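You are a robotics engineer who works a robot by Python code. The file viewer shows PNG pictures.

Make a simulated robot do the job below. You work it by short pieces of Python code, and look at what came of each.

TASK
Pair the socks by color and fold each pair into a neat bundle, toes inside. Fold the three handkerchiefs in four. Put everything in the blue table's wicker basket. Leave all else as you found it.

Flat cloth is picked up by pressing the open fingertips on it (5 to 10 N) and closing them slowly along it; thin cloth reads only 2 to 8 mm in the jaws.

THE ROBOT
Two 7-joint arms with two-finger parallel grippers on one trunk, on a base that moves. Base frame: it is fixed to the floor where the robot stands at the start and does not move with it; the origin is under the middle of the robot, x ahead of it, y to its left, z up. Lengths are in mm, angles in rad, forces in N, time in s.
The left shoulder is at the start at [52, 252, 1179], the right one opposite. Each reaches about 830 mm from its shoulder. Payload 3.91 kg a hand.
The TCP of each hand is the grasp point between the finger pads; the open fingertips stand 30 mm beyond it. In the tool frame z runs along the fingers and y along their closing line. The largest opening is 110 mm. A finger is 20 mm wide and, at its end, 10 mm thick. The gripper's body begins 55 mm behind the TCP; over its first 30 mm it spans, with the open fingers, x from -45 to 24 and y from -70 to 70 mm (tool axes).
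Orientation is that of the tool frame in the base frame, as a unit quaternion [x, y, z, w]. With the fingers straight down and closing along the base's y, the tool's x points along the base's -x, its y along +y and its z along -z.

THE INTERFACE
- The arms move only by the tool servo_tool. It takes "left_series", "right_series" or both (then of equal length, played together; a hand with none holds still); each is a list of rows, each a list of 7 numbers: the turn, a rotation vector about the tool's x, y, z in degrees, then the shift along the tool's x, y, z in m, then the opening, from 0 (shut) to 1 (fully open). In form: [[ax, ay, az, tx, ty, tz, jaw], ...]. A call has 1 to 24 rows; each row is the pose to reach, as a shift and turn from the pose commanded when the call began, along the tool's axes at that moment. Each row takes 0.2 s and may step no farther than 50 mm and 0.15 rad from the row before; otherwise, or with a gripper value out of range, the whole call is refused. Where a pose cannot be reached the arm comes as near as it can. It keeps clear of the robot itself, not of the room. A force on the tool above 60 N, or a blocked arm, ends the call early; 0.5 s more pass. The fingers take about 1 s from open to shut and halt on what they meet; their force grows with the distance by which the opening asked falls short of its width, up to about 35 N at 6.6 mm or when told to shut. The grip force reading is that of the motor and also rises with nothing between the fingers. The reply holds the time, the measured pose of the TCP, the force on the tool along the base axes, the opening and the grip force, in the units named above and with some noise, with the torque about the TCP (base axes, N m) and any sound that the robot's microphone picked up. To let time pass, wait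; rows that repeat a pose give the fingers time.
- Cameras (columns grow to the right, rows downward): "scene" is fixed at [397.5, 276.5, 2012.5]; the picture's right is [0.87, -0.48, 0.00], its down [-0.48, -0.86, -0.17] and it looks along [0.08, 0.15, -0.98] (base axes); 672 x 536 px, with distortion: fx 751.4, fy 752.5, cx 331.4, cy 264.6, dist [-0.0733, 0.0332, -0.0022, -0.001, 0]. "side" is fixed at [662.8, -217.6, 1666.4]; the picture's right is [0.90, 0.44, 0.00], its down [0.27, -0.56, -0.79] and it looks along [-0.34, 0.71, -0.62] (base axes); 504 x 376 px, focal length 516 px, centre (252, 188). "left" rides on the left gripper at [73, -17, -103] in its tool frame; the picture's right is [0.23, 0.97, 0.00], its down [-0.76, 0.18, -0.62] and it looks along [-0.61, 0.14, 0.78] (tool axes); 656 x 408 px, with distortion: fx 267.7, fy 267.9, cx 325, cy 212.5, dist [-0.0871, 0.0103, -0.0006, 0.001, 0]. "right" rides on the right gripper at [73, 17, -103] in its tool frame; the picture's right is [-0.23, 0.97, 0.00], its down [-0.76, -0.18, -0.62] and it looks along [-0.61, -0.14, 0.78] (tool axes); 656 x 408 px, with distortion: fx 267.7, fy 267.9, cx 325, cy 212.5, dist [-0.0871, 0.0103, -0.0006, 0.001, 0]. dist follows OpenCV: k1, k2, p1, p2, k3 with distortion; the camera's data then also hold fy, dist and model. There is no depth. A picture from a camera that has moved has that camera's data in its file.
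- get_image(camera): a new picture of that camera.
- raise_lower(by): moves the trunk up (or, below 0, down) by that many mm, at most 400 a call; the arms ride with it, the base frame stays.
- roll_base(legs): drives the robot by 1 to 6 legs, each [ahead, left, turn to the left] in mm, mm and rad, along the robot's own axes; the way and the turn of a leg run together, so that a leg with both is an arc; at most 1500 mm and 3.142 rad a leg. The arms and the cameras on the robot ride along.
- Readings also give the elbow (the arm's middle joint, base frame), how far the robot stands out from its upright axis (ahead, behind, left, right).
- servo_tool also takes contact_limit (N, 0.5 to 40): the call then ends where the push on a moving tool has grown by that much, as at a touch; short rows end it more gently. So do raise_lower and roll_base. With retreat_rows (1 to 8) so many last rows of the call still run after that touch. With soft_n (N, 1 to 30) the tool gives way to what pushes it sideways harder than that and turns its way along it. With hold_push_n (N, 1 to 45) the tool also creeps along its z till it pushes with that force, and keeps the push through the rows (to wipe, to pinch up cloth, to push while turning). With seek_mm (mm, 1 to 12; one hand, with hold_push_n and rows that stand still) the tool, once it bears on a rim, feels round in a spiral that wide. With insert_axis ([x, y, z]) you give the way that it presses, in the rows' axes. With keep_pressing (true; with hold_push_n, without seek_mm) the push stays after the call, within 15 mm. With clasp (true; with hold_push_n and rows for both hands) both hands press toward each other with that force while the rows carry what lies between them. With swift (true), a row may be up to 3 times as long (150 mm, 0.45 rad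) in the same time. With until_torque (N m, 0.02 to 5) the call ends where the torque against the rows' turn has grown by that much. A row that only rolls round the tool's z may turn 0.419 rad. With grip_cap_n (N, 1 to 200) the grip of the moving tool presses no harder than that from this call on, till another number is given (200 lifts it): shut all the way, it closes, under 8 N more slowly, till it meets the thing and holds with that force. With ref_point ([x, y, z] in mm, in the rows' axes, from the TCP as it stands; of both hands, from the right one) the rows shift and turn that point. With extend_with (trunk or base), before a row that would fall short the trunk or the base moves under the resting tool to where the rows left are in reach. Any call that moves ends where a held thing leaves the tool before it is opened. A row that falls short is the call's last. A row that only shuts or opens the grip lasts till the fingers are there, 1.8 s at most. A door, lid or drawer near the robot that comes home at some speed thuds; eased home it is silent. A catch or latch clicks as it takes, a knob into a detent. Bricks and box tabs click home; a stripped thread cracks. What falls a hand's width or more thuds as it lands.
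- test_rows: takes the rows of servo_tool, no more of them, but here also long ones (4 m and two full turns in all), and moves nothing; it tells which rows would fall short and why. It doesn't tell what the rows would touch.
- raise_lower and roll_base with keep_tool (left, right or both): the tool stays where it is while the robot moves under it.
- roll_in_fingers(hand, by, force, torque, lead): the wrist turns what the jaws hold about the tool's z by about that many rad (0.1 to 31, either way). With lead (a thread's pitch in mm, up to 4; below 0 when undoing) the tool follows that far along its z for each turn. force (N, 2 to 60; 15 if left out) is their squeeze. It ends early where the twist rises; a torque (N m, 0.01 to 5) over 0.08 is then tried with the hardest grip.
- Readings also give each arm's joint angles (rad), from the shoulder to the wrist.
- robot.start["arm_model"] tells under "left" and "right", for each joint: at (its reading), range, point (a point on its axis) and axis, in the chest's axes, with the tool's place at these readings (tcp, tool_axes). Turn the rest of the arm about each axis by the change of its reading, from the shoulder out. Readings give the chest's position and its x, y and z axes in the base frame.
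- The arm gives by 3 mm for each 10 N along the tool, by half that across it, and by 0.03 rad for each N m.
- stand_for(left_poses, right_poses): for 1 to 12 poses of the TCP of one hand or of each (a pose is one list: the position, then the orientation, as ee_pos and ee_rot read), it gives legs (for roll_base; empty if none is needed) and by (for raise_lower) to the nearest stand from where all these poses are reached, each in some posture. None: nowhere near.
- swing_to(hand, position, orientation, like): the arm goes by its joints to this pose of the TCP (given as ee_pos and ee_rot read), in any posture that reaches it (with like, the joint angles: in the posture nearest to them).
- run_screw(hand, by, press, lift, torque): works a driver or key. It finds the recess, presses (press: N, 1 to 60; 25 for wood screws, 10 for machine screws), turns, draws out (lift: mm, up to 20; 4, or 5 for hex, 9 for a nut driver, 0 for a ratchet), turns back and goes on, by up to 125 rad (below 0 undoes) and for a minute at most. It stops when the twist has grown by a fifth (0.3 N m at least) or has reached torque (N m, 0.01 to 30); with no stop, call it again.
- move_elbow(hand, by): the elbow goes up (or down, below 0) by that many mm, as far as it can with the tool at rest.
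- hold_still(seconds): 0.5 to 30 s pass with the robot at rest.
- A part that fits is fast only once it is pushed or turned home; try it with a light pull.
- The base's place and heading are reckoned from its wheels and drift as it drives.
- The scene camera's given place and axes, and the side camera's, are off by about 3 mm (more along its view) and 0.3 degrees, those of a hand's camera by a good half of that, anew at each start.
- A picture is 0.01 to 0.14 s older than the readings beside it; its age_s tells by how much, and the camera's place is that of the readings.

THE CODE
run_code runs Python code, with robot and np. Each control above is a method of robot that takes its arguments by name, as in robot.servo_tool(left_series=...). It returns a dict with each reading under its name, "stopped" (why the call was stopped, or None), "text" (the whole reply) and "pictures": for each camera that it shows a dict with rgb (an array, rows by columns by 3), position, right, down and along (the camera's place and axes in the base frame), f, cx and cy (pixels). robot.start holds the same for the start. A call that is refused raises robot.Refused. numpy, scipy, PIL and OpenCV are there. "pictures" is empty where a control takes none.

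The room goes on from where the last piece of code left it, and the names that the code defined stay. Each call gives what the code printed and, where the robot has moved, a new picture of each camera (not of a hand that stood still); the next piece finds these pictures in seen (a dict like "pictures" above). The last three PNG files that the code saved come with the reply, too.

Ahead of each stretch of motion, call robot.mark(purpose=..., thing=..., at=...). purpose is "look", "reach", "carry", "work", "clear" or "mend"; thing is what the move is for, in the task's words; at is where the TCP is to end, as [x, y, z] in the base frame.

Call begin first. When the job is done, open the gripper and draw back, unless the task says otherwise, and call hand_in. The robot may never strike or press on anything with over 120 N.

Request:
begin()

```text
The code runs in /workdir/runs/start0.
clock: 0.0
left_ee_pos: [251.8, 347.5, 1321.7]
left_ee_rot: [-0.001, 1.0, -0.002, -0.005]
left_ft_force: [0.0, 0.0, 0.0]
left_torque: [0.0, 0.0, 0.0]
left_width: 109.9
left_gripper_force: 0.1
left_joint angles: [0.761, 2.372, 0.3, 1.986, -0.546, 1.803, -2.628]
left_elbow: [-10.0, 476.9, 1417.9]
right_ee_pos: [295.0, 55.8, 1296.4]
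right_ee_rot: [-0.001, 1.0, 0.004, 0.003]
right_ft_force: [0.0, 0.0, 0.0]
right_torque: [0.0, 0.0, 0.0]
right_width: 109.9
right_gripper_force: 0.0
right_joint angles: [2.459, -0.016, -1.098, 1.566, -1.033, 1.97, -1.326]
right_elbow: [337.1, -219.8, 1349.9]
trunk travel left (down, up): [-439.0, 76.0]
robot x, y, heading: [0.6, 1.3, 0.001]
stands out: [410.0, 280.0, 560.0, 320.0]
chest position: [33.3, 0.1, 1186.8]
chest axes: [[0.9253, 0.0, -0.3792], [0.0, 1.0, 0.0], [0.3792, 0.0, 0.9253]]
at 0 s; pictures: scene, right, left, side
```

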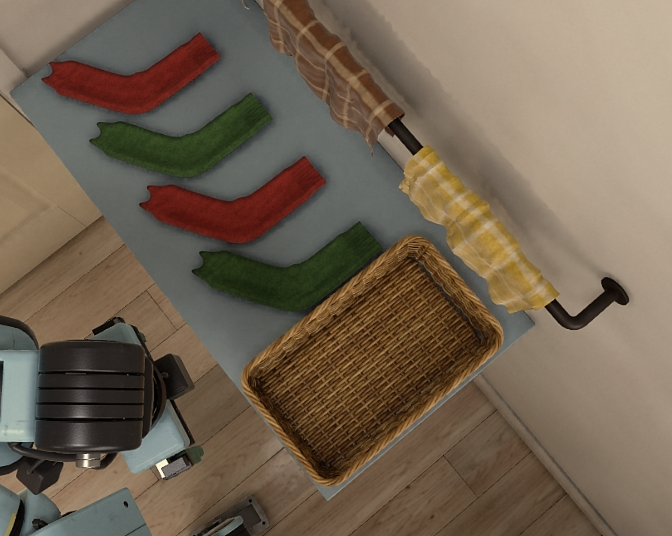

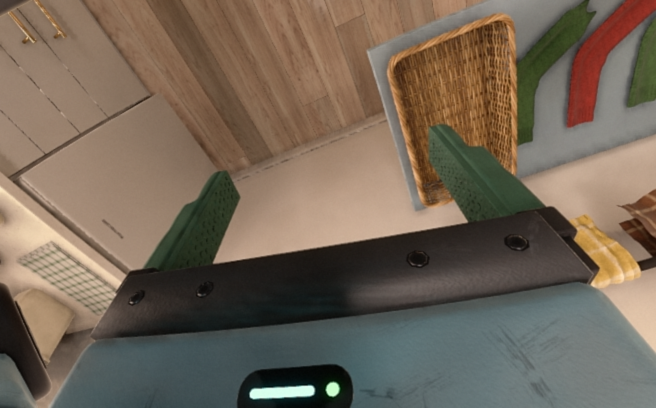

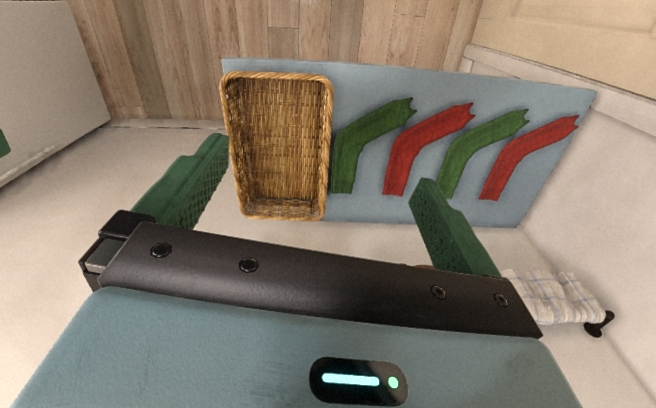

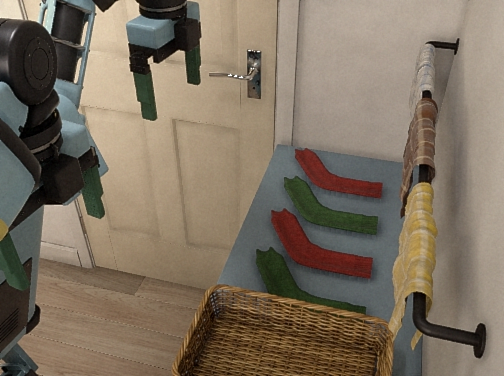

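```python
import numpy as np, cv2, json
from PIL import Image
S=robot.start
print([k for k in S.keys()])
for k,v in S['pictures'].items():
    print(k,{a:(b if a!='rgb' else b.shape) for a,b in v.items()})
print(S['arm_model'])
def save(p,name,scale=2,crop=None):
    im=p['rgb'] if isinstance(p,dict) else p
    if crop: im=im[crop[1]:crop[3],crop[0]:crop[2]]
    im=cv2.resize(np.ascontiguousarray(im),None,fx=scale,fy=scale,interpolation=cv2.INTER_CUBIC)
    Image.fromarray(im).save(name)
save(S['pictures']['scene'],'a.png',2)
save(S['pictures']['side'],'b.png',3)
save(S['pictures']['left'],'c.png',2)
```

```text
['stopped', 'text', 'clock', 'left_ee_pos', 'left_ee_rot', 'left_ft_force', 'left_torque', 'left_width', 'left_gripper_force', 'left_joint angles', 'left_elbow', 'right_ee_pos', 'right_ee_rot', 'right_ft_force', 'right_torque', 'right_width', 'right_gripper_force', 'right_joint angles', 'right_elbow', 'trunk travel left (down, up)', 'robot x, y, heading', 'stands out', 'chest position', 'chest axes', 'pictures', 'arm_model']
scene {'position': array([ 397.5,  276.5, 2012.5]), 'right': array([ 0.8747, -0.4846,  0.    ]), 'down': array([-0.4772, -0.8613, -0.1746]), 'along': array([ 0.0846,  0.1528, -0.9846]), 'f': 751.4, 'cx': 331.4, 'cy': 264.6, 'fy': 752.5, 'dist': array([-0.0733,  0.0332, -0.0022, -0.001 ,  0.    ]), 'model': 'radial', 'age_s': 0.085, 'rgb': (536, 672, 3)}
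right {'position': array([ 222.4,   71.8, 1399.6]), 'right': array([0.2263, 0.974 , 0.0103]), 'down': array([ 0.7582, -0.1827,  0.6258]), 'along': array([ 0.6114, -0.1338, -0.7799]), 'f': 267.7, 'cx': 325.0, 'cy': 212.5, 'fy': 267.9, 'dist': array([-0.0871,  0.0103, -0.0006,  0.001 ,  0.    ]), 'model': 'radial', 'age_s': 0.044, 'rgb': (408, 656, 3)}
left {'position': array([ 181.7,  330.9, 1424.8]), 'right': array([-2.284e-01,  9.736e-01, -8.000e-04]), 'down': array([0.7671, 0.1805, 0.6157]), 'along': array([ 0.5995,  0.1399, -0.788 ]), 'f': 267.7, 'cx': 325.0, 'cy': 212.5, 'fy': 267.9, 'dist': array([-0.0871,  0.0103, -0.0006,  0.001 ,  0.    ]), 'model': 'radial', 'age_s': 0.043, 'rgb': (408, 656, 3)}
side {'position': array([ 662.8, -217.6, 1666.4]), 'right': array([0.9004, 0.4351, 0.    ]), 'down': array([ 0.2692, -0.5571, -0.7856]), 'along': array([-0.3418,  0.7073, -0.6187]), 'f': 516.5, 'cx': 252.0, 'cy': 188.0, 'age_s': 0.099, 'rgb': (376, 504, 3)}
{'left': {'at': [0.76044, 2.37208, 0.30055, 1.98584, -0.54559, 1.80275, -2.62934], 'range': [[-1.15192, 2.96706], [-0.40143, 2.56563], [-2.56563, 2.56563], [0.03491, 2.51327], [-2.86234, 2.86234], [-2.00713, 2.00713], [-3.00197, 3.00197]], 'point': [[20.0, 182.0, 0.0], [20.0, 252.0, 0.0], [-29.4, 321.5, 52.0], [-128.2, 477.2, 197.4], [-66.1, 447.0, 273.5], [80.8, 347.8, 384.0], [101.2, 347.6, 332.9]], 'axis': [[0.0, -1.0, 0.0], [0.7245, 0.0, 0.6892], [0.495, -0.6958, -0.5204], [0.6725, 0.6861, -0.2775], [-0.703, 0.4751, -0.5291], [0.455, 0.8724, 0.1788], [-0.3703, 0.0027, 0.9289]], 'slides': [False, False, False, False, False, False, False], 'tcp': [151.2, 347.2, 207.5], 'tool_axes': [[-0.9289, -0.0016, -0.3703], [-0.0005, 1.0, -0.0031], [0.3703, -0.0027, -0.9289]]}, 'right': {'at': [2.45865, -0.01623, -1.09729, 1.56539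, -1.03323, 1.97013, -1.32662], 'range': [[-1.15192, 2.96706], [-0.40143, 2.56563], [-2.56563, 2.56563], [0.03491, 2.51327], [-2.86234, 2.86234], [-2.00713, 2.00713], [-3.00197, 3.00197]], 'point': [[20.0, -182.0, 0.0], [20.0, -252.0, 0.0], [83.0, -250.4, 77.4], [219.1, -219.9, 266.4], [202.8, -132.1, 317.3], [127.7, 53.8, 375.9], [148.8, 54.4, 325.1]], 'axis': [[0.0, -1.0, 0.0], [0.7758, 0.0, -0.631], [0.631, 0.0163, 0.7756], [-0.6857, -0.4559, 0.5674], [-0.3594, 0.89, 0.2807], [-0.8948, -0.2432, -0.3745], [0.3839, 0.0094, -0.9233]], 'slides': [False, False, False, False, False, False, False], 'tcp': [200.6, 55.6, 200.5], 'tool_axes': [[-0.9234, -0.0015, -0.3839], [-0.005, 1.0, 0.0081], [0.3839, 0.0094, -0.9233]]}}
at 0 s; pictures: a.png, b.png, c.png
```

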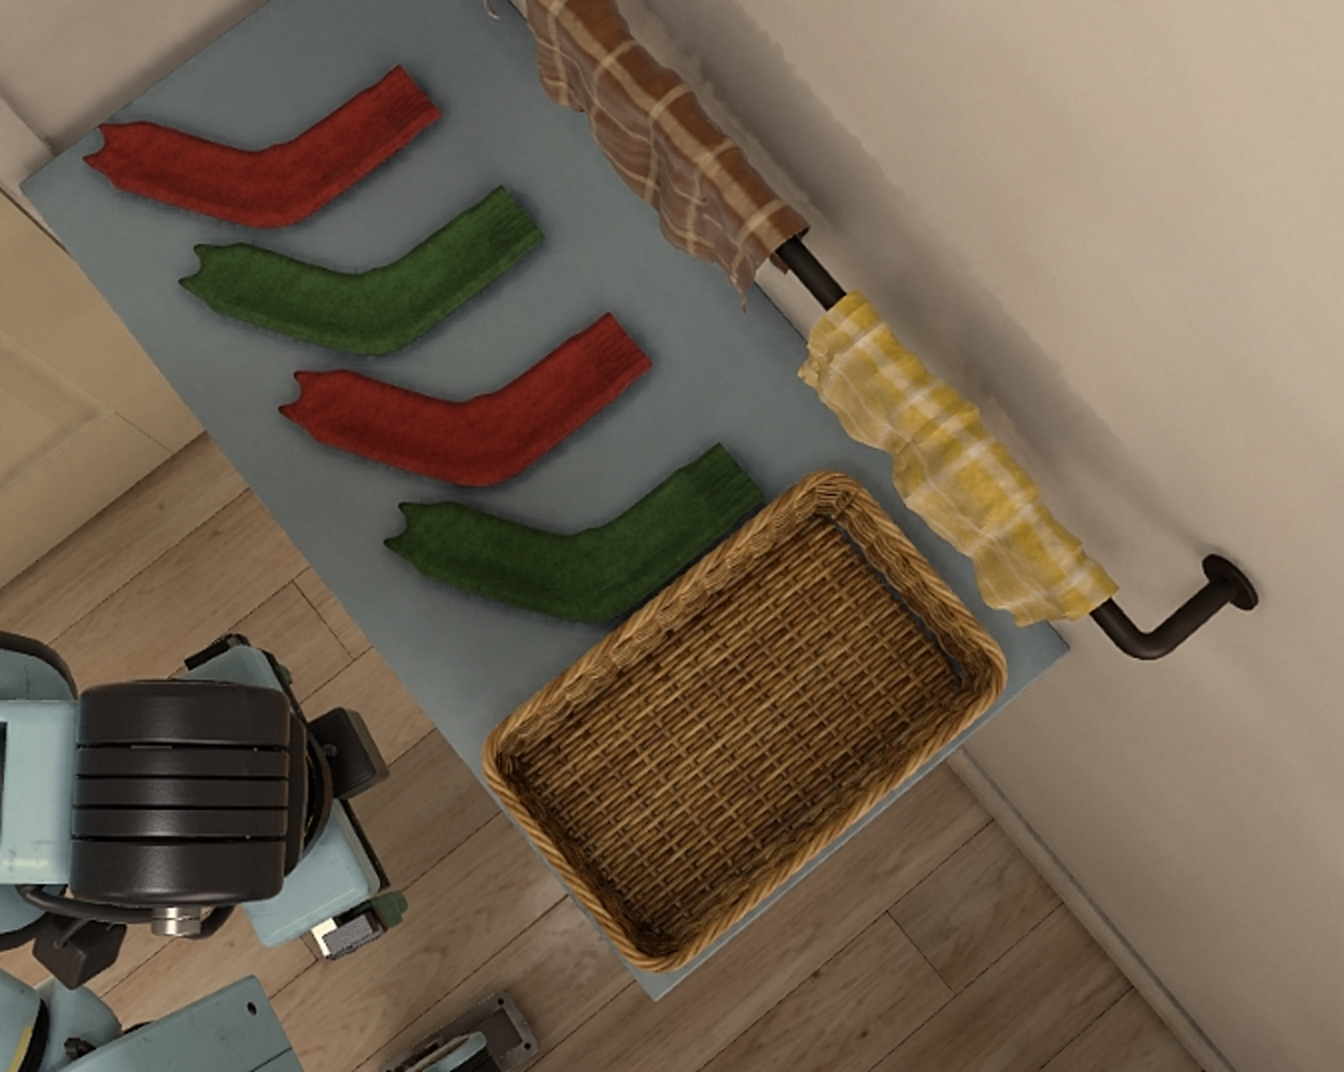

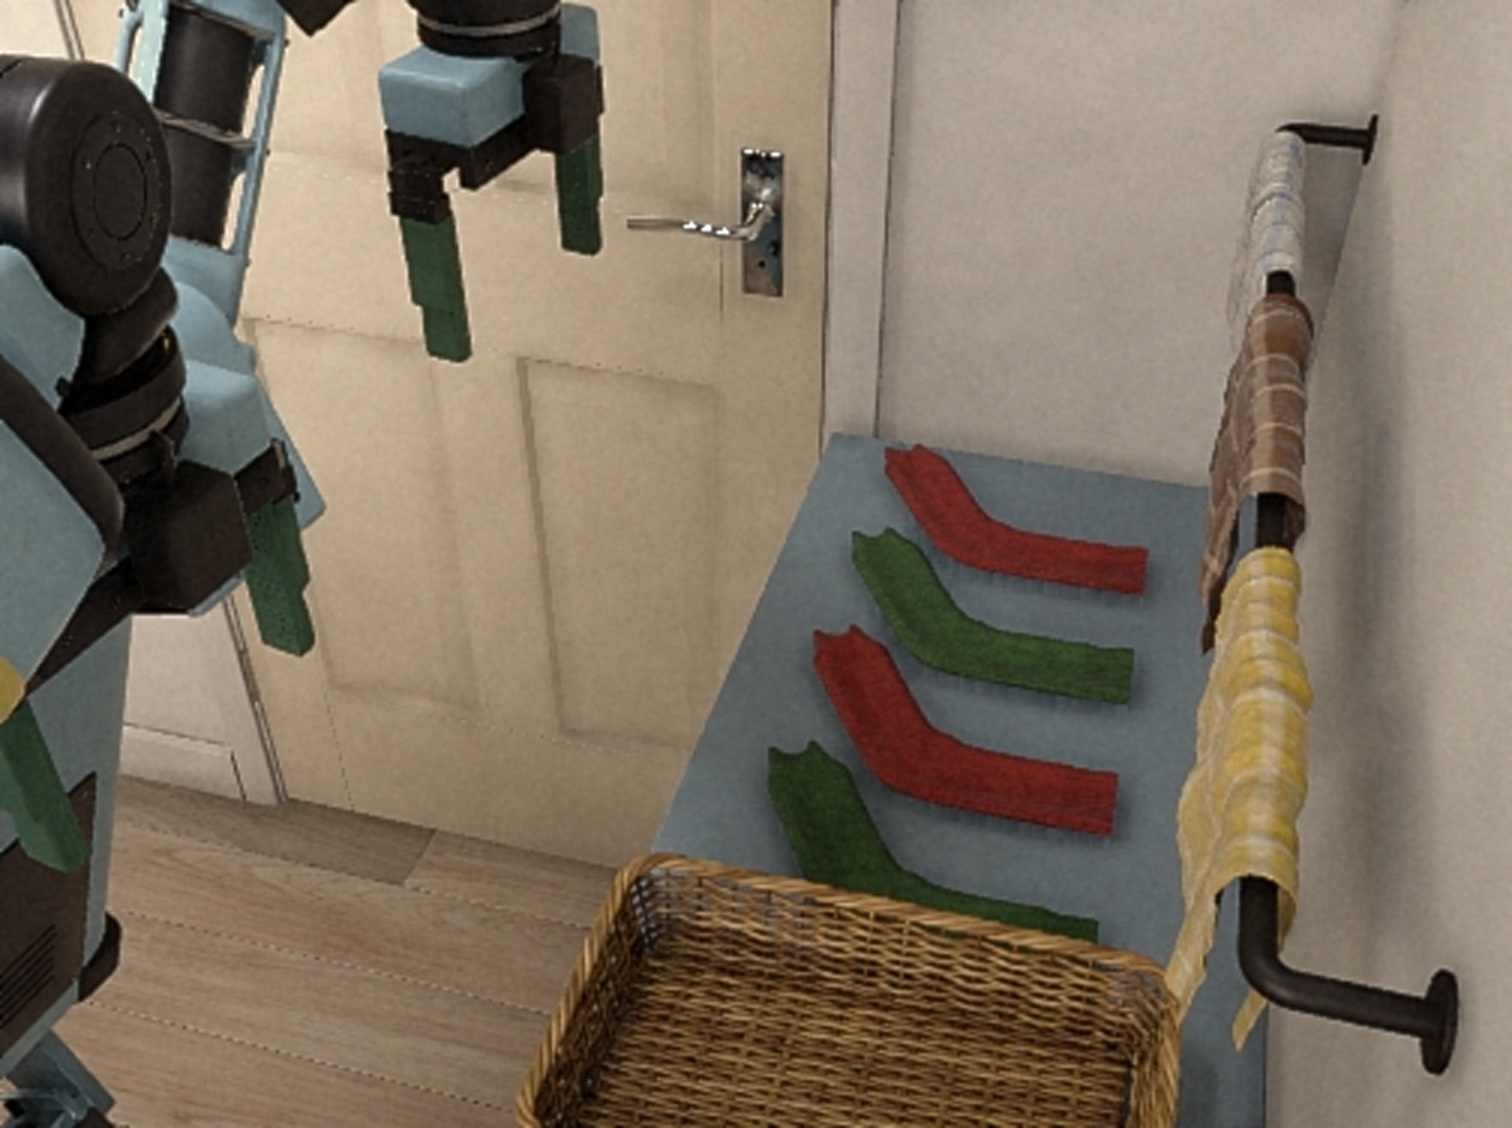

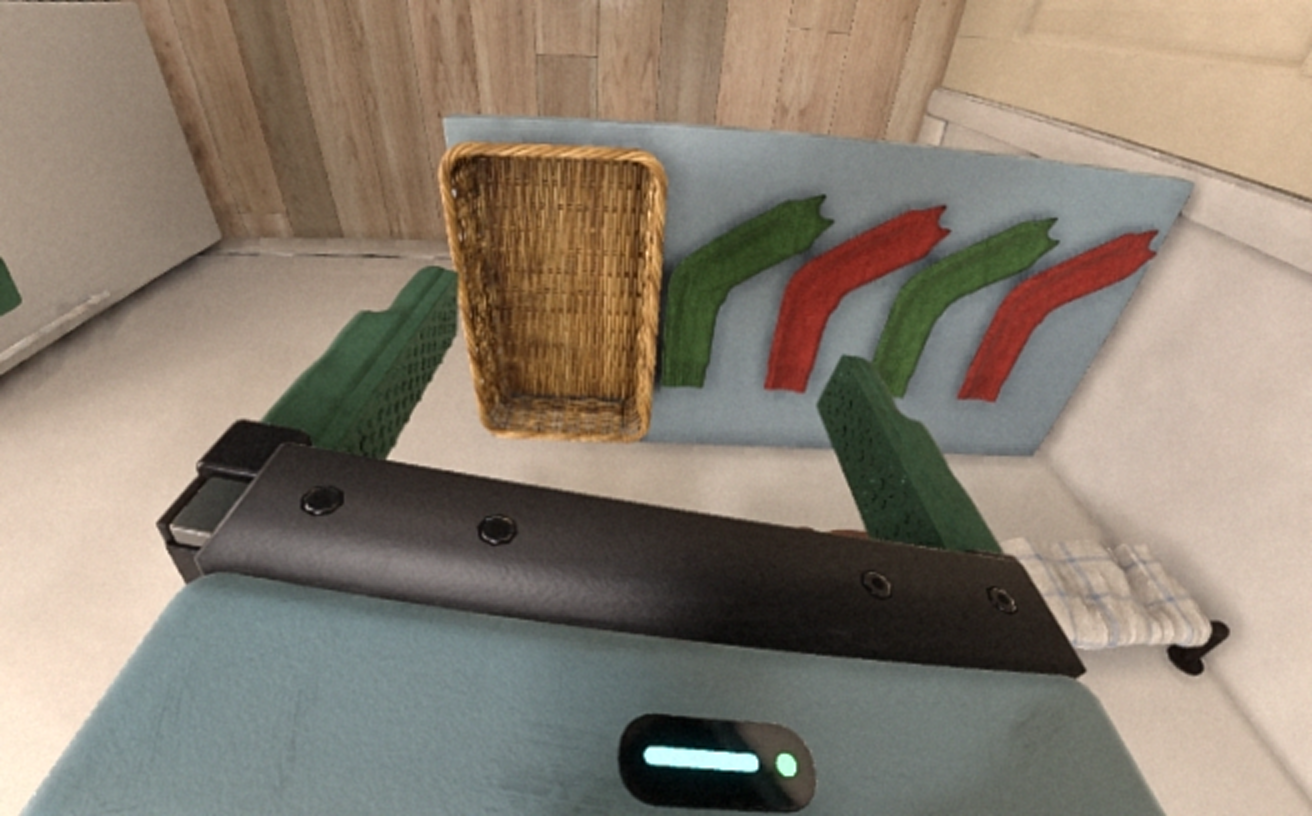

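```python
from scipy.spatial.transform import Rotation as Rot
def Kof(p): return np.array([[p['f'],0,p['cx']],[0,p.get('fy',p['f']),p['cy']],[0,0,1.]])
def Dof(p): return np.array(p.get('dist',np.zeros(5)),float)
def Rc(p): return np.array([p['right'],p['down'],p['along']],float)
def ray(p,u,v):
    n=cv2.undistortPointsIter(np.array([[[u,v]]],float),Kof(p),Dof(p),None,None,(cv2.TERM_CRITERIA_COUNT|cv2.TERM_CRITERIA_EPS,50,1e-9))[0,0]
    d=Rc(p).T@np.array([n[0],n[1],1.]); return np.array(p['position'],float),d/np.linalg.norm(d)
def onz(p,u,v,z):
    o,d=ray(p,u,v); return o+d*(z-o[2])/d[2]
def onplane(p,u,v,P0,n):
    o,d=ray(p,u,v); return o+d*np.dot(np.array(P0)-o,n)/np.dot(d,n)
def proj(p,P):
    P=np.atleast_2d(np.array(P,float)); c=(P-p['position'])@Rc(p).T
    uv,_=cv2.projectPoints(c,np.zeros(3),np.zeros(3),Kof(p),Dof(p)); return uv[:,0,:]
def tri(*obs):
    A=np.zeros((3,3));b=np.zeros(3);rs=[]
    for p,u,v in obs:
        o,d=ray(p,u,v);M=np.eye(3)-np.outer(d,d);A+=M;b+=M@o;rs.append((o,M))
    X=np.linalg.solve(A,b); return X.round(1),[round(float(np.linalg.norm(M@(X-o))),1) for o,M in rs]
P=S['pictures'];sc,sd,lf,rt=P['scene'],P['side'],P['left'],P['right']
def h(x,s): return (x+.5)/s-.5
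def T3(a=None,b=None,c=None):
    o=[]
    if a:o.append((sc,h(a[0],2),h(a[1],2)))
    if b:o.append((sd,h(b[0],3),h(b[1],3)))
    if c:o.append((lf,h(c[0],2),h(c[1],2)))
    return tri(*o)
print('table FL',T3((20,187),(832,434),(1193,182)))
print('table FR',T3((655,1000),None,(444,118)))
print('red1 cuff',T3((400,66),(1147,548),(995,401)),T3((441,115),(1144,594),(958,398)))
print('gr1 cuff',T3((502,185),(1133,649)),T3((544,238),(1130,703)))
print('red2 cuff',T3((610,313),(1117,773),(805,392)),T3((653,365),(1112,834),(765,388)))
print('gr2 cuff',T3((720,443),(1098,921),(703,387)))
print('red2 toe',T3((295,373),(855,625),(945,206)),T3((279,409),(814,631),(951,231)))
print('red2 toe',T3((295,373),(855,625),(951,231)),T3((279,409),(814,631),(945,206)))
print('rail end flange',T3((1232,582),(1440,1022)))
print('rail corner',T3((1143,645),(1270,985)))
print('rail far flange',T3(None,(1372,139),(1200,648)))
print('rail between',T3((790,248),(1275,500)),T3((835,298),(1272,548)))
print('rail yellow end',T3((1105,610),(1258,880)))
print('basket corner',T3((495,750),(645,865),(655,158)),T3((835,480),(1165,970),(645,435)))
print('yellow tip',T3((1018,625),(1170,1040)),'brown tip',T3((745,310),(1205,652)))
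```

```text
table FL (array([ 156.4, 1001. ,  792.1]), [2.4, 5.3, 6.8])
table FR (array([311.7, 136.2, 789.4]), [4.4, 4.4])
red1 cuff (array([497. , 929.4, 808.2]), [2.0, 6.3, 7.6]) (array([509.1, 875.9, 799.8]), [0.9, 5.6, 6.3])
gr1 cuff (array([523.7, 785.3, 819.2]), [0.2, 0.2]) (array([535.4, 731.3, 808.5]), [1.6, 1.6])
red2 cuff (array([548.4, 644. , 808.9]), [2.8, 5.0, 7.0]) (array([559.9, 589.6, 800.9]), [2.1, 5.3, 7.0])
gr2 cuff (array([574.3, 502.1, 807.5]), [3.2, 4.5, 7.2])
red2 toe (array([285.4, 735.2, 777.7]), [9.6, 17.2, 24.5]) (array([278. , 700.3, 821.9]), [5.2, 8.6, 10.4])
red2 toe (array([294.6, 730.9, 796.7]), [1.6, 5.2, 6.5]) (array([268.7, 706.7, 799.7]), [3.2, 3.7, 6.4])
rail end flange (array([ 743.8,  221.8, 1158.3]), [0.7, 0.7])
rail corner (array([ 681.2,  216. , 1151.7]), [0.3, 0.3])
rail far flange (array([ 587.3, 1117.3, 1138.5]), [7.1, 7.1])
rail between (array([ 617.6,  517.9, 1173.9]), [1.6, 1.6]) (array([ 625.3,  479. , 1170.8]), [0.7, 0.7])
rail yellow end (array([ 665.2,  245.3, 1175.9]), [0.2, 0.2])
basket corner (array([295.1, 365.6, 867.4]), [7.9, 4.7, 10.8]) (array([628.1, 427.2, 871.2]), [5.0, 6.3, 6.2])
yellow tip (array([ 650.8,  259. , 1040.1]), [2.3, 2.3]) brown tip (array([ 600.7,  530.2, 1048.1]), [0.2, 0.2])
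at 0 s; pictures: none, as the robot has not moved
```

```python
ZT=795
for n,uv in dict(FL=(20,187),FR=(655,1000),BR=(1069,648),Lm=(268,0),Bm=(755,280),Bm2=(510,0)).items():
    print(n,onz(sc,h(uv[0],2),h(uv[1],2),ZT).round(1))
for n,uv in dict(FL=(1193,182),FR=(444,118),BL=(1033,455)).items():
    print('lf',n,onz(lf,h(uv[0],2),h(uv[1],2),ZT).round(1))
for n,uv in dict(FL=(832,434),L=(1205,487)).items():
    print('sd',n,onz(sd,h(uv[0],3),h(uv[1],3),ZT).round(1))
YAW=np.radians(10.2)
EU=np.array([np.cos(YAW),np.sin(YAW),0]);EV=np.array([-np.sin(YAW),np.cos(YAW),0]);EZ=np.array([0,0,1.])
O=np.array([311.,137.,0])
def W(u,v,z): return O+u*EU+v*EV+z*EZ
def TU(X): X=np.array(X,float)-O; return np.array([X@EU,X@EV,X[2]])
def ortho(p,z,name=None,ur=(-80,520),vr=(-50,950),s=1.4,grid=50):
    us=np.arange(ur[1],ur[0],-1/s);vs=np.arange(vr[1],vr[0],-1/s)
    VV,UU=np.meshgrid(vs,us)
    X=O+UU[...,None]*EU+VV[...,None]*EV+z*EZ
    c=(X.reshape(-1,3)-p['position'])@Rc(p).T
    x=c[:,0]/c[:,2];y=c[:,1]/c[:,2];k=Dof(p);r2=x*x+y*y
    q=1+k[0]*r2+k[1]*r2**2+k[4]*r2**3
    xd=x*q+2*k[2]*x*y+k[3]*(r2+2*x*x);yd=y*q+k[2]*(r2+2*y*y)+2*k[3]*x*y
    K=Kof(p);mx=(K[0,0]*xd+K[0,2]);my=(K[1,1]*yd+K[1,2]);bad=(c[:,2]<=0)|(r2>4);mx[bad]=-1;my[bad]=-1
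    im=cv2.remap(p['rgb'],mx.reshape(UU.shape).astype('f4'),my.reshape(UU.shape).astype('f4'),cv2.INTER_CUBIC)
    if grid:
        ov=im.copy()
        for u in range(int(np.ceil(ur[0]/grid))*grid,ur[1],grid):
            r=int((ur[1]-u)*s);cv2.line(ov,(0,r),(im.shape[1],r),(255,255,255),1);cv2.putText(im,str(u),(2,r-2),0,.45,(0,255,255),1);cv2.putText(ov,str(u),(2,r-2),0,.45,(0,255,255),1)
        for v in range(int(np.ceil(vr[0]/grid))*grid,vr[1],grid):
            c_=int((vr[1]-v)*s);cv2.line(ov,(c_,0),(c_,im.shape[0]),(255,255,255),1);cv2.putText(im,str(v),(c_+2,12),0,.45,(0,255,255),1);cv2.putText(ov,str(v),(c_+2,12),0,.45,(0,255,255),1)
        im=cv2.addWeighted(im,.75,ov,.25,0)
    if name: Image.fromarray(im).save(name)
    return im
ortho(sc,800,'a.png');ortho(lf,800,'b.png');ortho(sd,800,'c.png')
for X in [(743.8,221.8,1158.3),(681.2,216,1151.7),(587.3,1117.3,1138.5),(617.6,517.9,1173.9),(625.3,479,1170.8),(665.2,245.3,1175.9),(650.8,259,1040.1),(600.7,530.2,1048.1),(0,0,0)]: print(TU(X).round(0))
```

```text
FL [ 159.1 1000.3  795. ]
FR [314.7 140.5 795. ]
BR [744.4 218.9 795. ]
Lm [ 426.2 1052.2  795. ]
Bm [674.4 615.7 795. ]
Bm2 [613.8 946.5 795. ]
lf FL [153.8 989.  795. ]
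lf FR [308.  134.3 795. ]
lf BL [ 577.7 1064.9  795. ]
sd FL [ 156.4 1005.9  795. ]
sd L [ 519.8 1078.1  795. ]
[ 441.    7. 1158.]
[ 378.   12. 1152.]
[ 446.  916. 1138.]
[ 369.  321. 1174.]
[ 370.  281. 1171.]
[ 368.   44. 1176.]
[ 356.   60. 1040.]
[ 355.  336. 1048.]
[-330.  -80.    0.]
at 0 s; pictures: a.png, b.png, c.png
```

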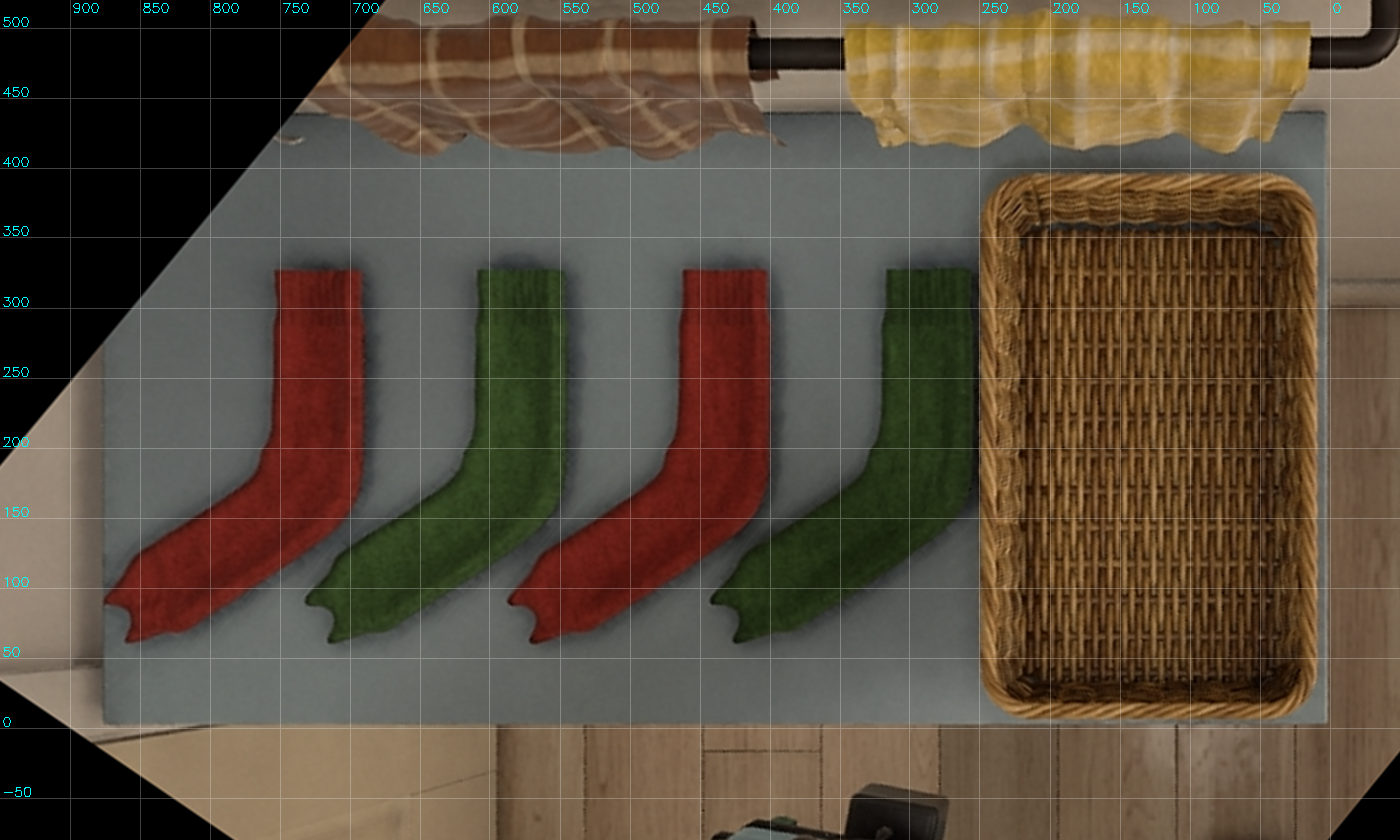

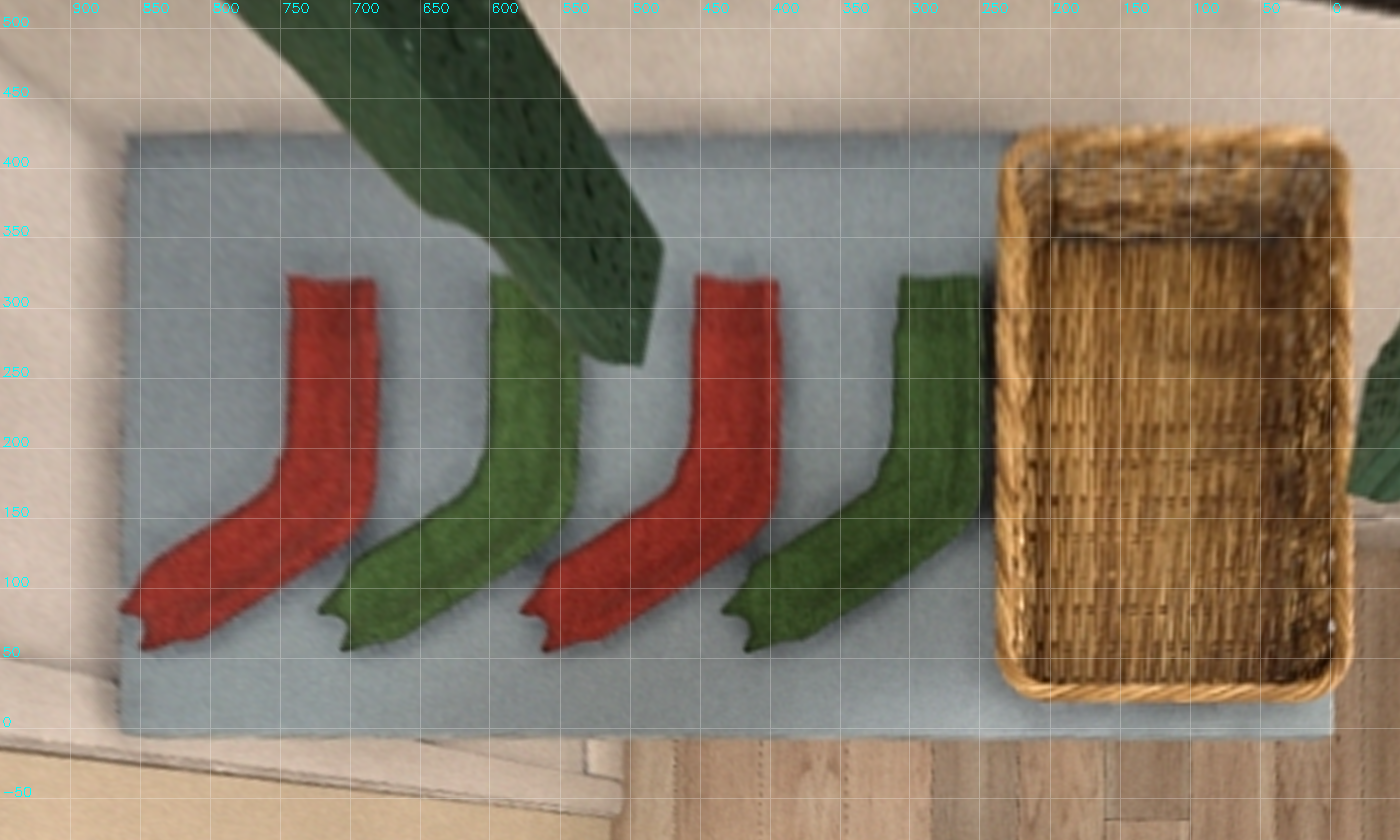

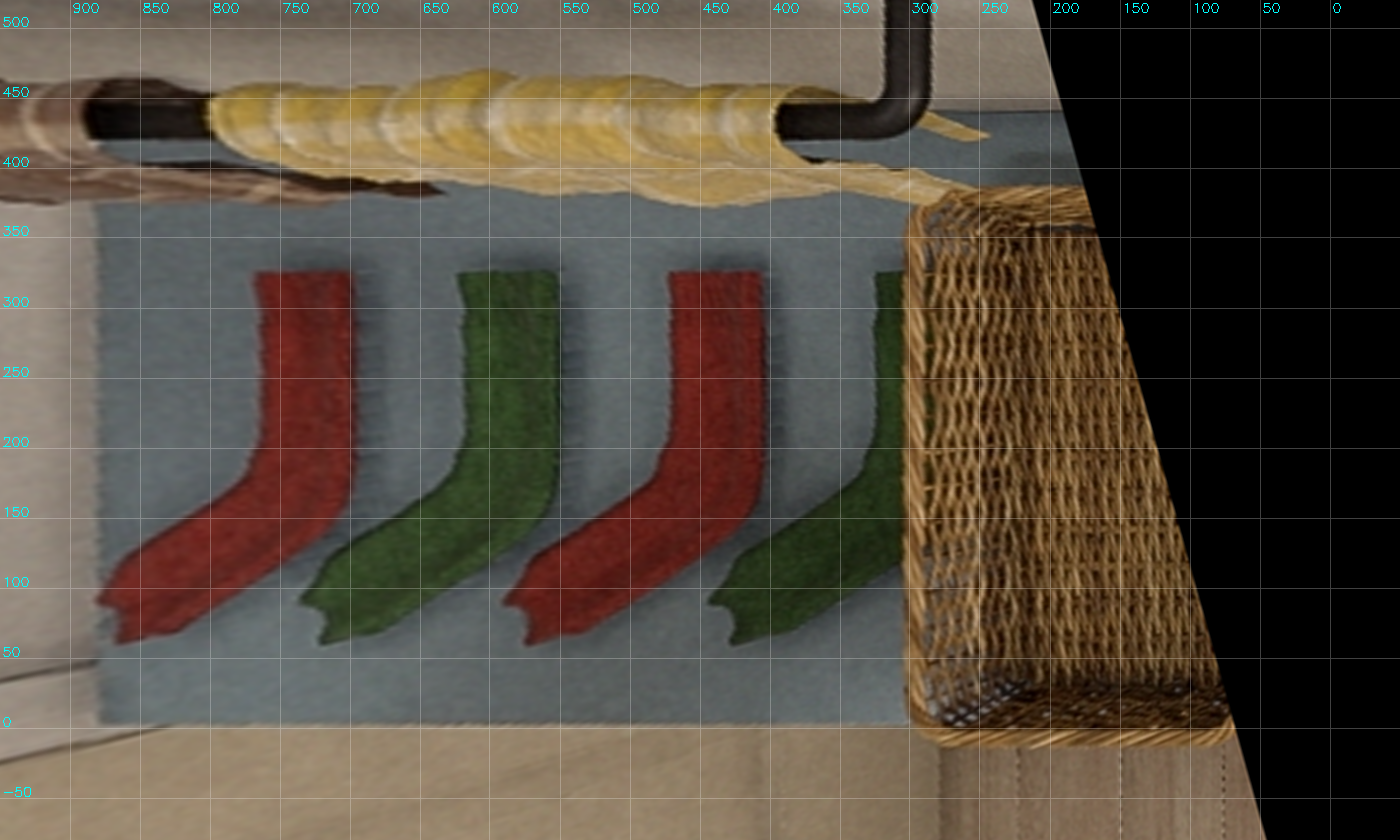

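```python
def avg(cam,n=6):
    ps=[robot.get_image(camera=cam) for _ in range(n)]
    ps=[(q['pictures'][cam] if 'pictures' in q else q) for q in ps]
    p=dict(ps[-1]);p['rgb']=np.mean([q['rgb'].astype(float) for q in ps],0).round().astype('u1');return p
sd0=avg('side');sc0=avg('scene');rt0=avg('right');lf0=avg('left')
print('door floor',[TU(onz(sc,h(a,2),h(b,2),0)).round() for a,b in [(0,587),(205,432)]],[TU(onz(sd,h(a,3),h(b,3),0)).round() for a,b in [(290,803),(640,865),(130,782)]])
print('back wall floor',[TU(onz(sc,h(a,2),h(b,2),0)).round() for a,b in [(945,765),(1225,1070)]])
for vv in (900,930,960): print(vv,[TU(onplane(sd,h(a,3),h(b,3),W(0,vv,0),EV)).round() for a,b in [(762,210),(630,222),(1372,139),(1400,10)]])
for uu in (355,365,385,395): print(uu,[TU(onplane(sd,h(a,3),h(b,3),W(uu,0,0),EU)).round() for a,b in [(1240,1048),(1168,1010),(1205,652)]])
save(sd0,'a.png',5,(360,20,504,200));save(sd0,'b.png',5,(360,170,504,376));save(rt0,'c.png',2)
```

```text
door floor [array([-419.,  910.,    0.]), array([-70., 905.,   0.])] [array([-789.,  905.,    0.]), array([-261.,  931.,    0.]), array([-1037.,   879.,     0.])]
back wall floor [array([425., -84.,   0.]), array([ 451., -619.,    0.])]
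900 [array([ -78.,  900., 1023.]), array([-211.,  900.,  993.]), array([ 444.,  900., 1152.]), array([ 440.,  900., 1257.])]
930 [array([ -86.,  930., 1008.]), array([-223.,  930.,  978.]), array([ 447.,  930., 1141.]), array([ 443.,  930., 1248.])]
960 [array([-94., 960., 994.]), array([-234.,  960.,  963.]), array([ 451.,  960., 1129.]), array([ 447.,  960., 1239.])]
355 [array([ 355.,  -79., 1228.]), array([ 355.,   99., 1010.]), array([ 355.,  336., 1048.])]
365 [array([ 365.,  -32., 1167.]), array([365., 170., 919.]), array([365., 440., 961.])]
385 [array([ 385.,   60., 1044.]), array([385., 313., 735.]), array([385., 649., 789.])]
395 [array([395., 107., 983.]), array([395., 384., 644.]), array([395., 754., 702.])]
at 0 s; pictures: a.png, b.png, c.png
```

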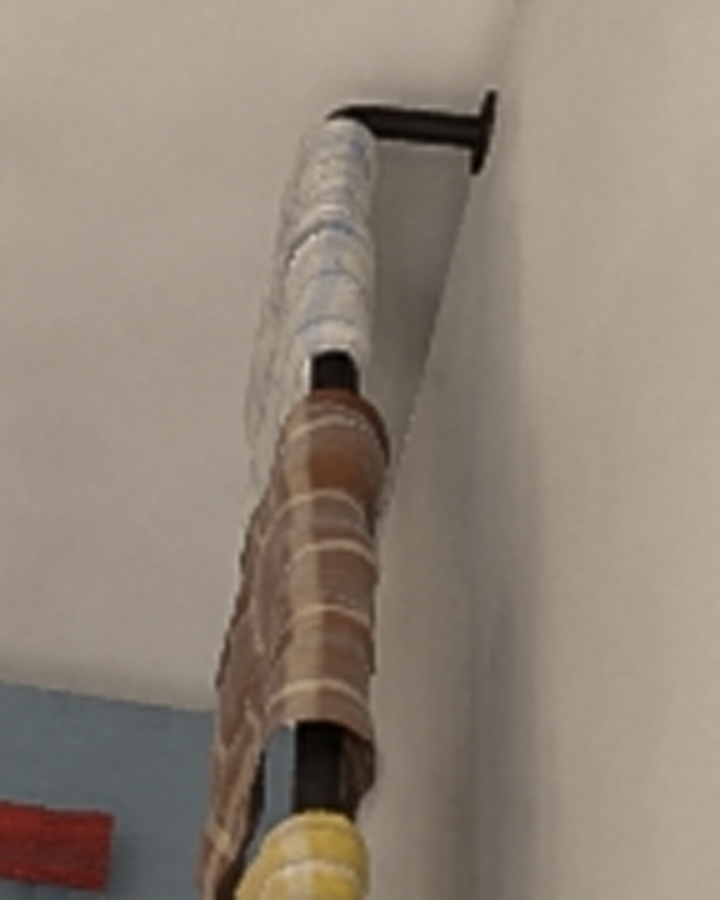

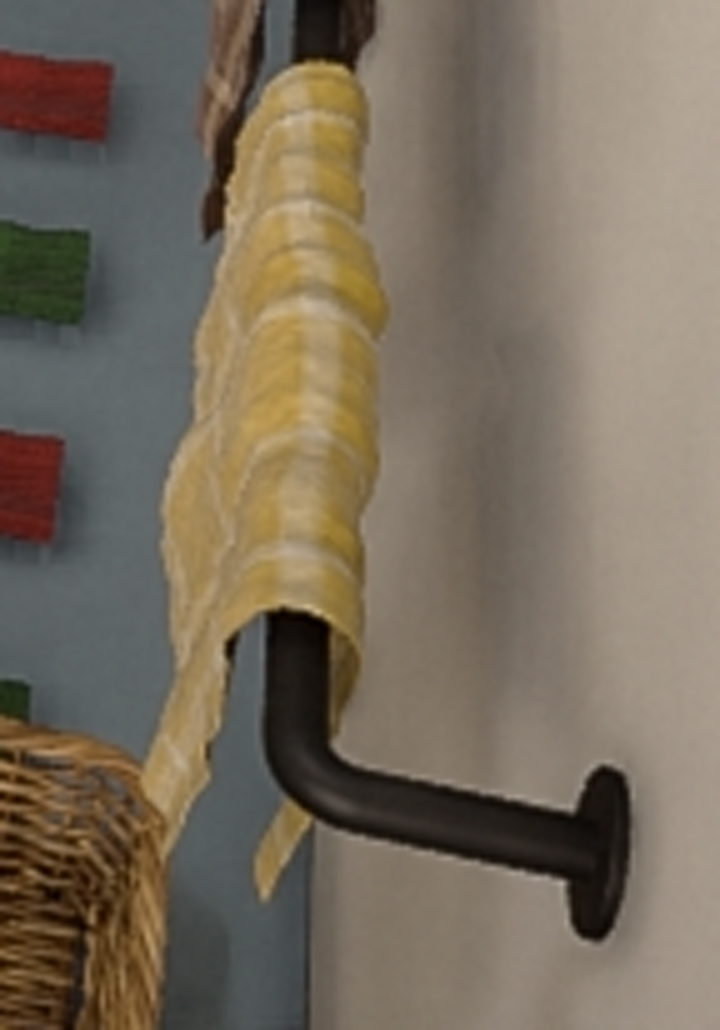

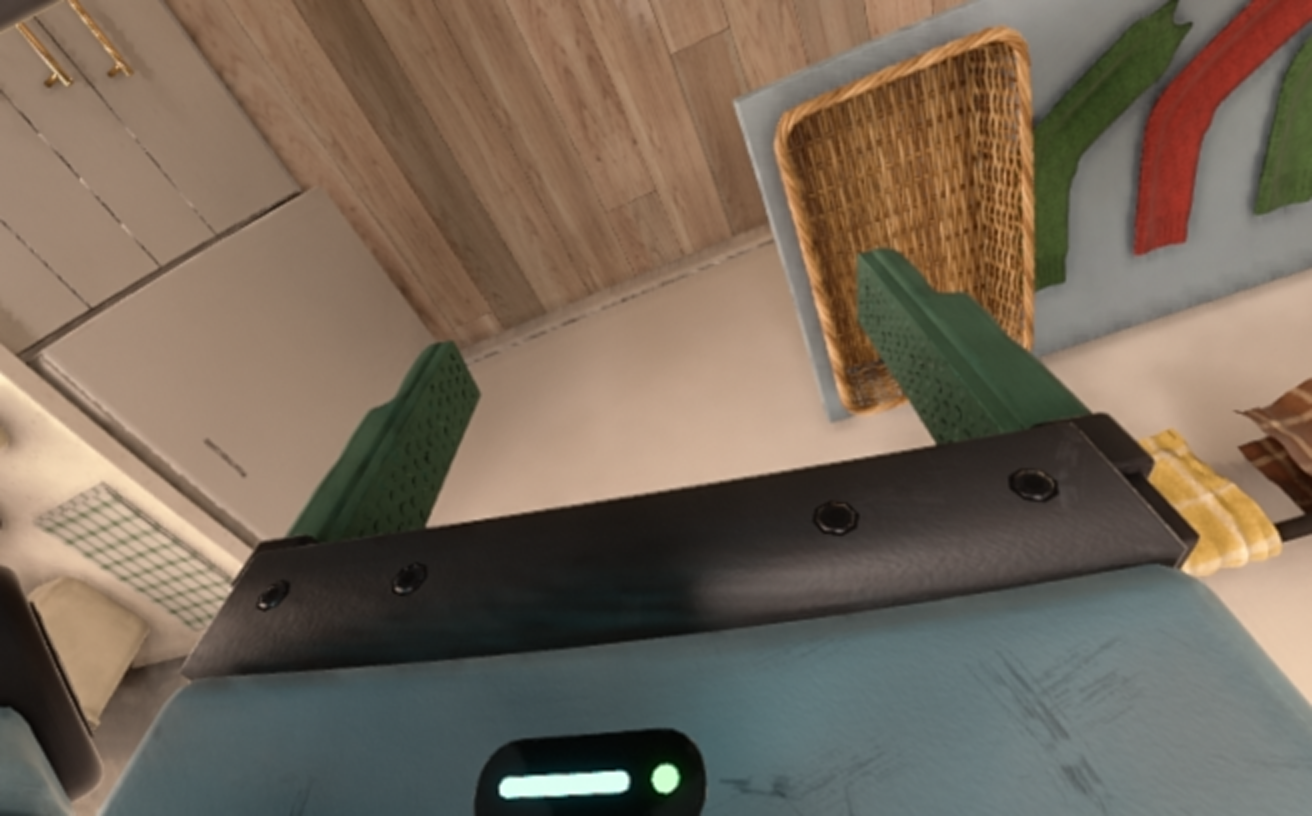

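```python
from scipy.optimize import least_squares
AM=S['arm_model']
def fk_c(hand,q):
    m=AM[hand];Rm=np.eye(3);t=np.zeros(3);pts=[]
    for a,p,q0,qi in zip(m['axis'],m['point'],m['at'],q):
        p=np.array(p);a=np.array(a)/np.linalg.norm(a);pts.append(Rm@p+t)
        Ri=Rot.from_rotvec(a*(qi-q0)).as_matrix();t=Rm@(p-Ri@p)+t;Rm=Rm@Ri
    return Rm@np.array(m['tcp'])+t,Rm@np.array(m['tool_axes']).T,np.array(pts)
def chest(r): return np.array(r['chest position']),np.array(r['chest axes']).T
def fk(hand,q,ch):
    p,R,pts=fk_c(hand,q);c,C=ch;return C@p+c,C@R,pts@C.T+c
for hd in('left','right'):
    p,R,pts=fk(hd,S[hd+'_joint angles'],chest(S));print(p.round(1),S[hd+'_ee_pos'],Rot.from_matrix(R).as_quat().round(3));print(pts.round())
    print(fk_c(hd,np.zeros(7))[2].round(),fk_c(hd,np.zeros(7))[0].round(),fk_c(hd,np.zeros(7))[1].round(2))
print(robot.test_rows(left_series=[[0,0,0,-.15,0.0,.48,1]]))
import inspect
print([m for m in dir(robot) if not m.startswith('_')])
```

```text
[ 251.8  347.5 1321.4] [251.8, 347.5, 1321.7] [-0.002  1.    -0.001 -0.005]
[[  52.  182. 1179.]
 [  52.  252. 1179.]
 [  26.  322. 1246.]
 [ -11.  477. 1418.]
 [  76.  447. 1465.]
 [ 254.  348. 1511.]
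 [ 253.  348. 1456.]]
[[  20.  182.    0.]
 [  20.  252.    0.]
 [  20.  252. -100.]
 [  50.  252. -333.]
 [  20.  252. -431.]
 [  20.  252. -640.]
 [  20.  252. -695.]] [  20.  252. -830.] [[-1. -0.  0.]
 [-0.  1.  0.]
 [-0.  0. -1.]]
[ 294.9   55.6 1296.1] [295.0, 55.8, 1296.4] [-0.     1.     0.004  0.003]
[[  52. -182. 1179.]
 [  52. -252. 1179.]
 [ 139. -250. 1227.]
 [ 337. -220. 1350.]
 [ 341. -132. 1404.]
 [ 294.   54. 1486.]
 [ 294.   55. 1431.]]
[[  20. -182.    0.]
 [  20. -252.    0.]
 [  20. -252. -100.]
 [  50. -252. -333.]
 [  20. -252. -431.]
 [  20. -252. -640.]
 [  20. -252. -695.]] [  20. -252. -830.] [[-1. -0. -0.]
 [-0.  1.  0.]
 [ 0.  0. -1.]]
{'stopped': None, 'text': 'every row is in reach', 'every row is in reach': '', 'pictures': {}}
['Refused', 'start']
at 0 s; pictures: scene, side
```

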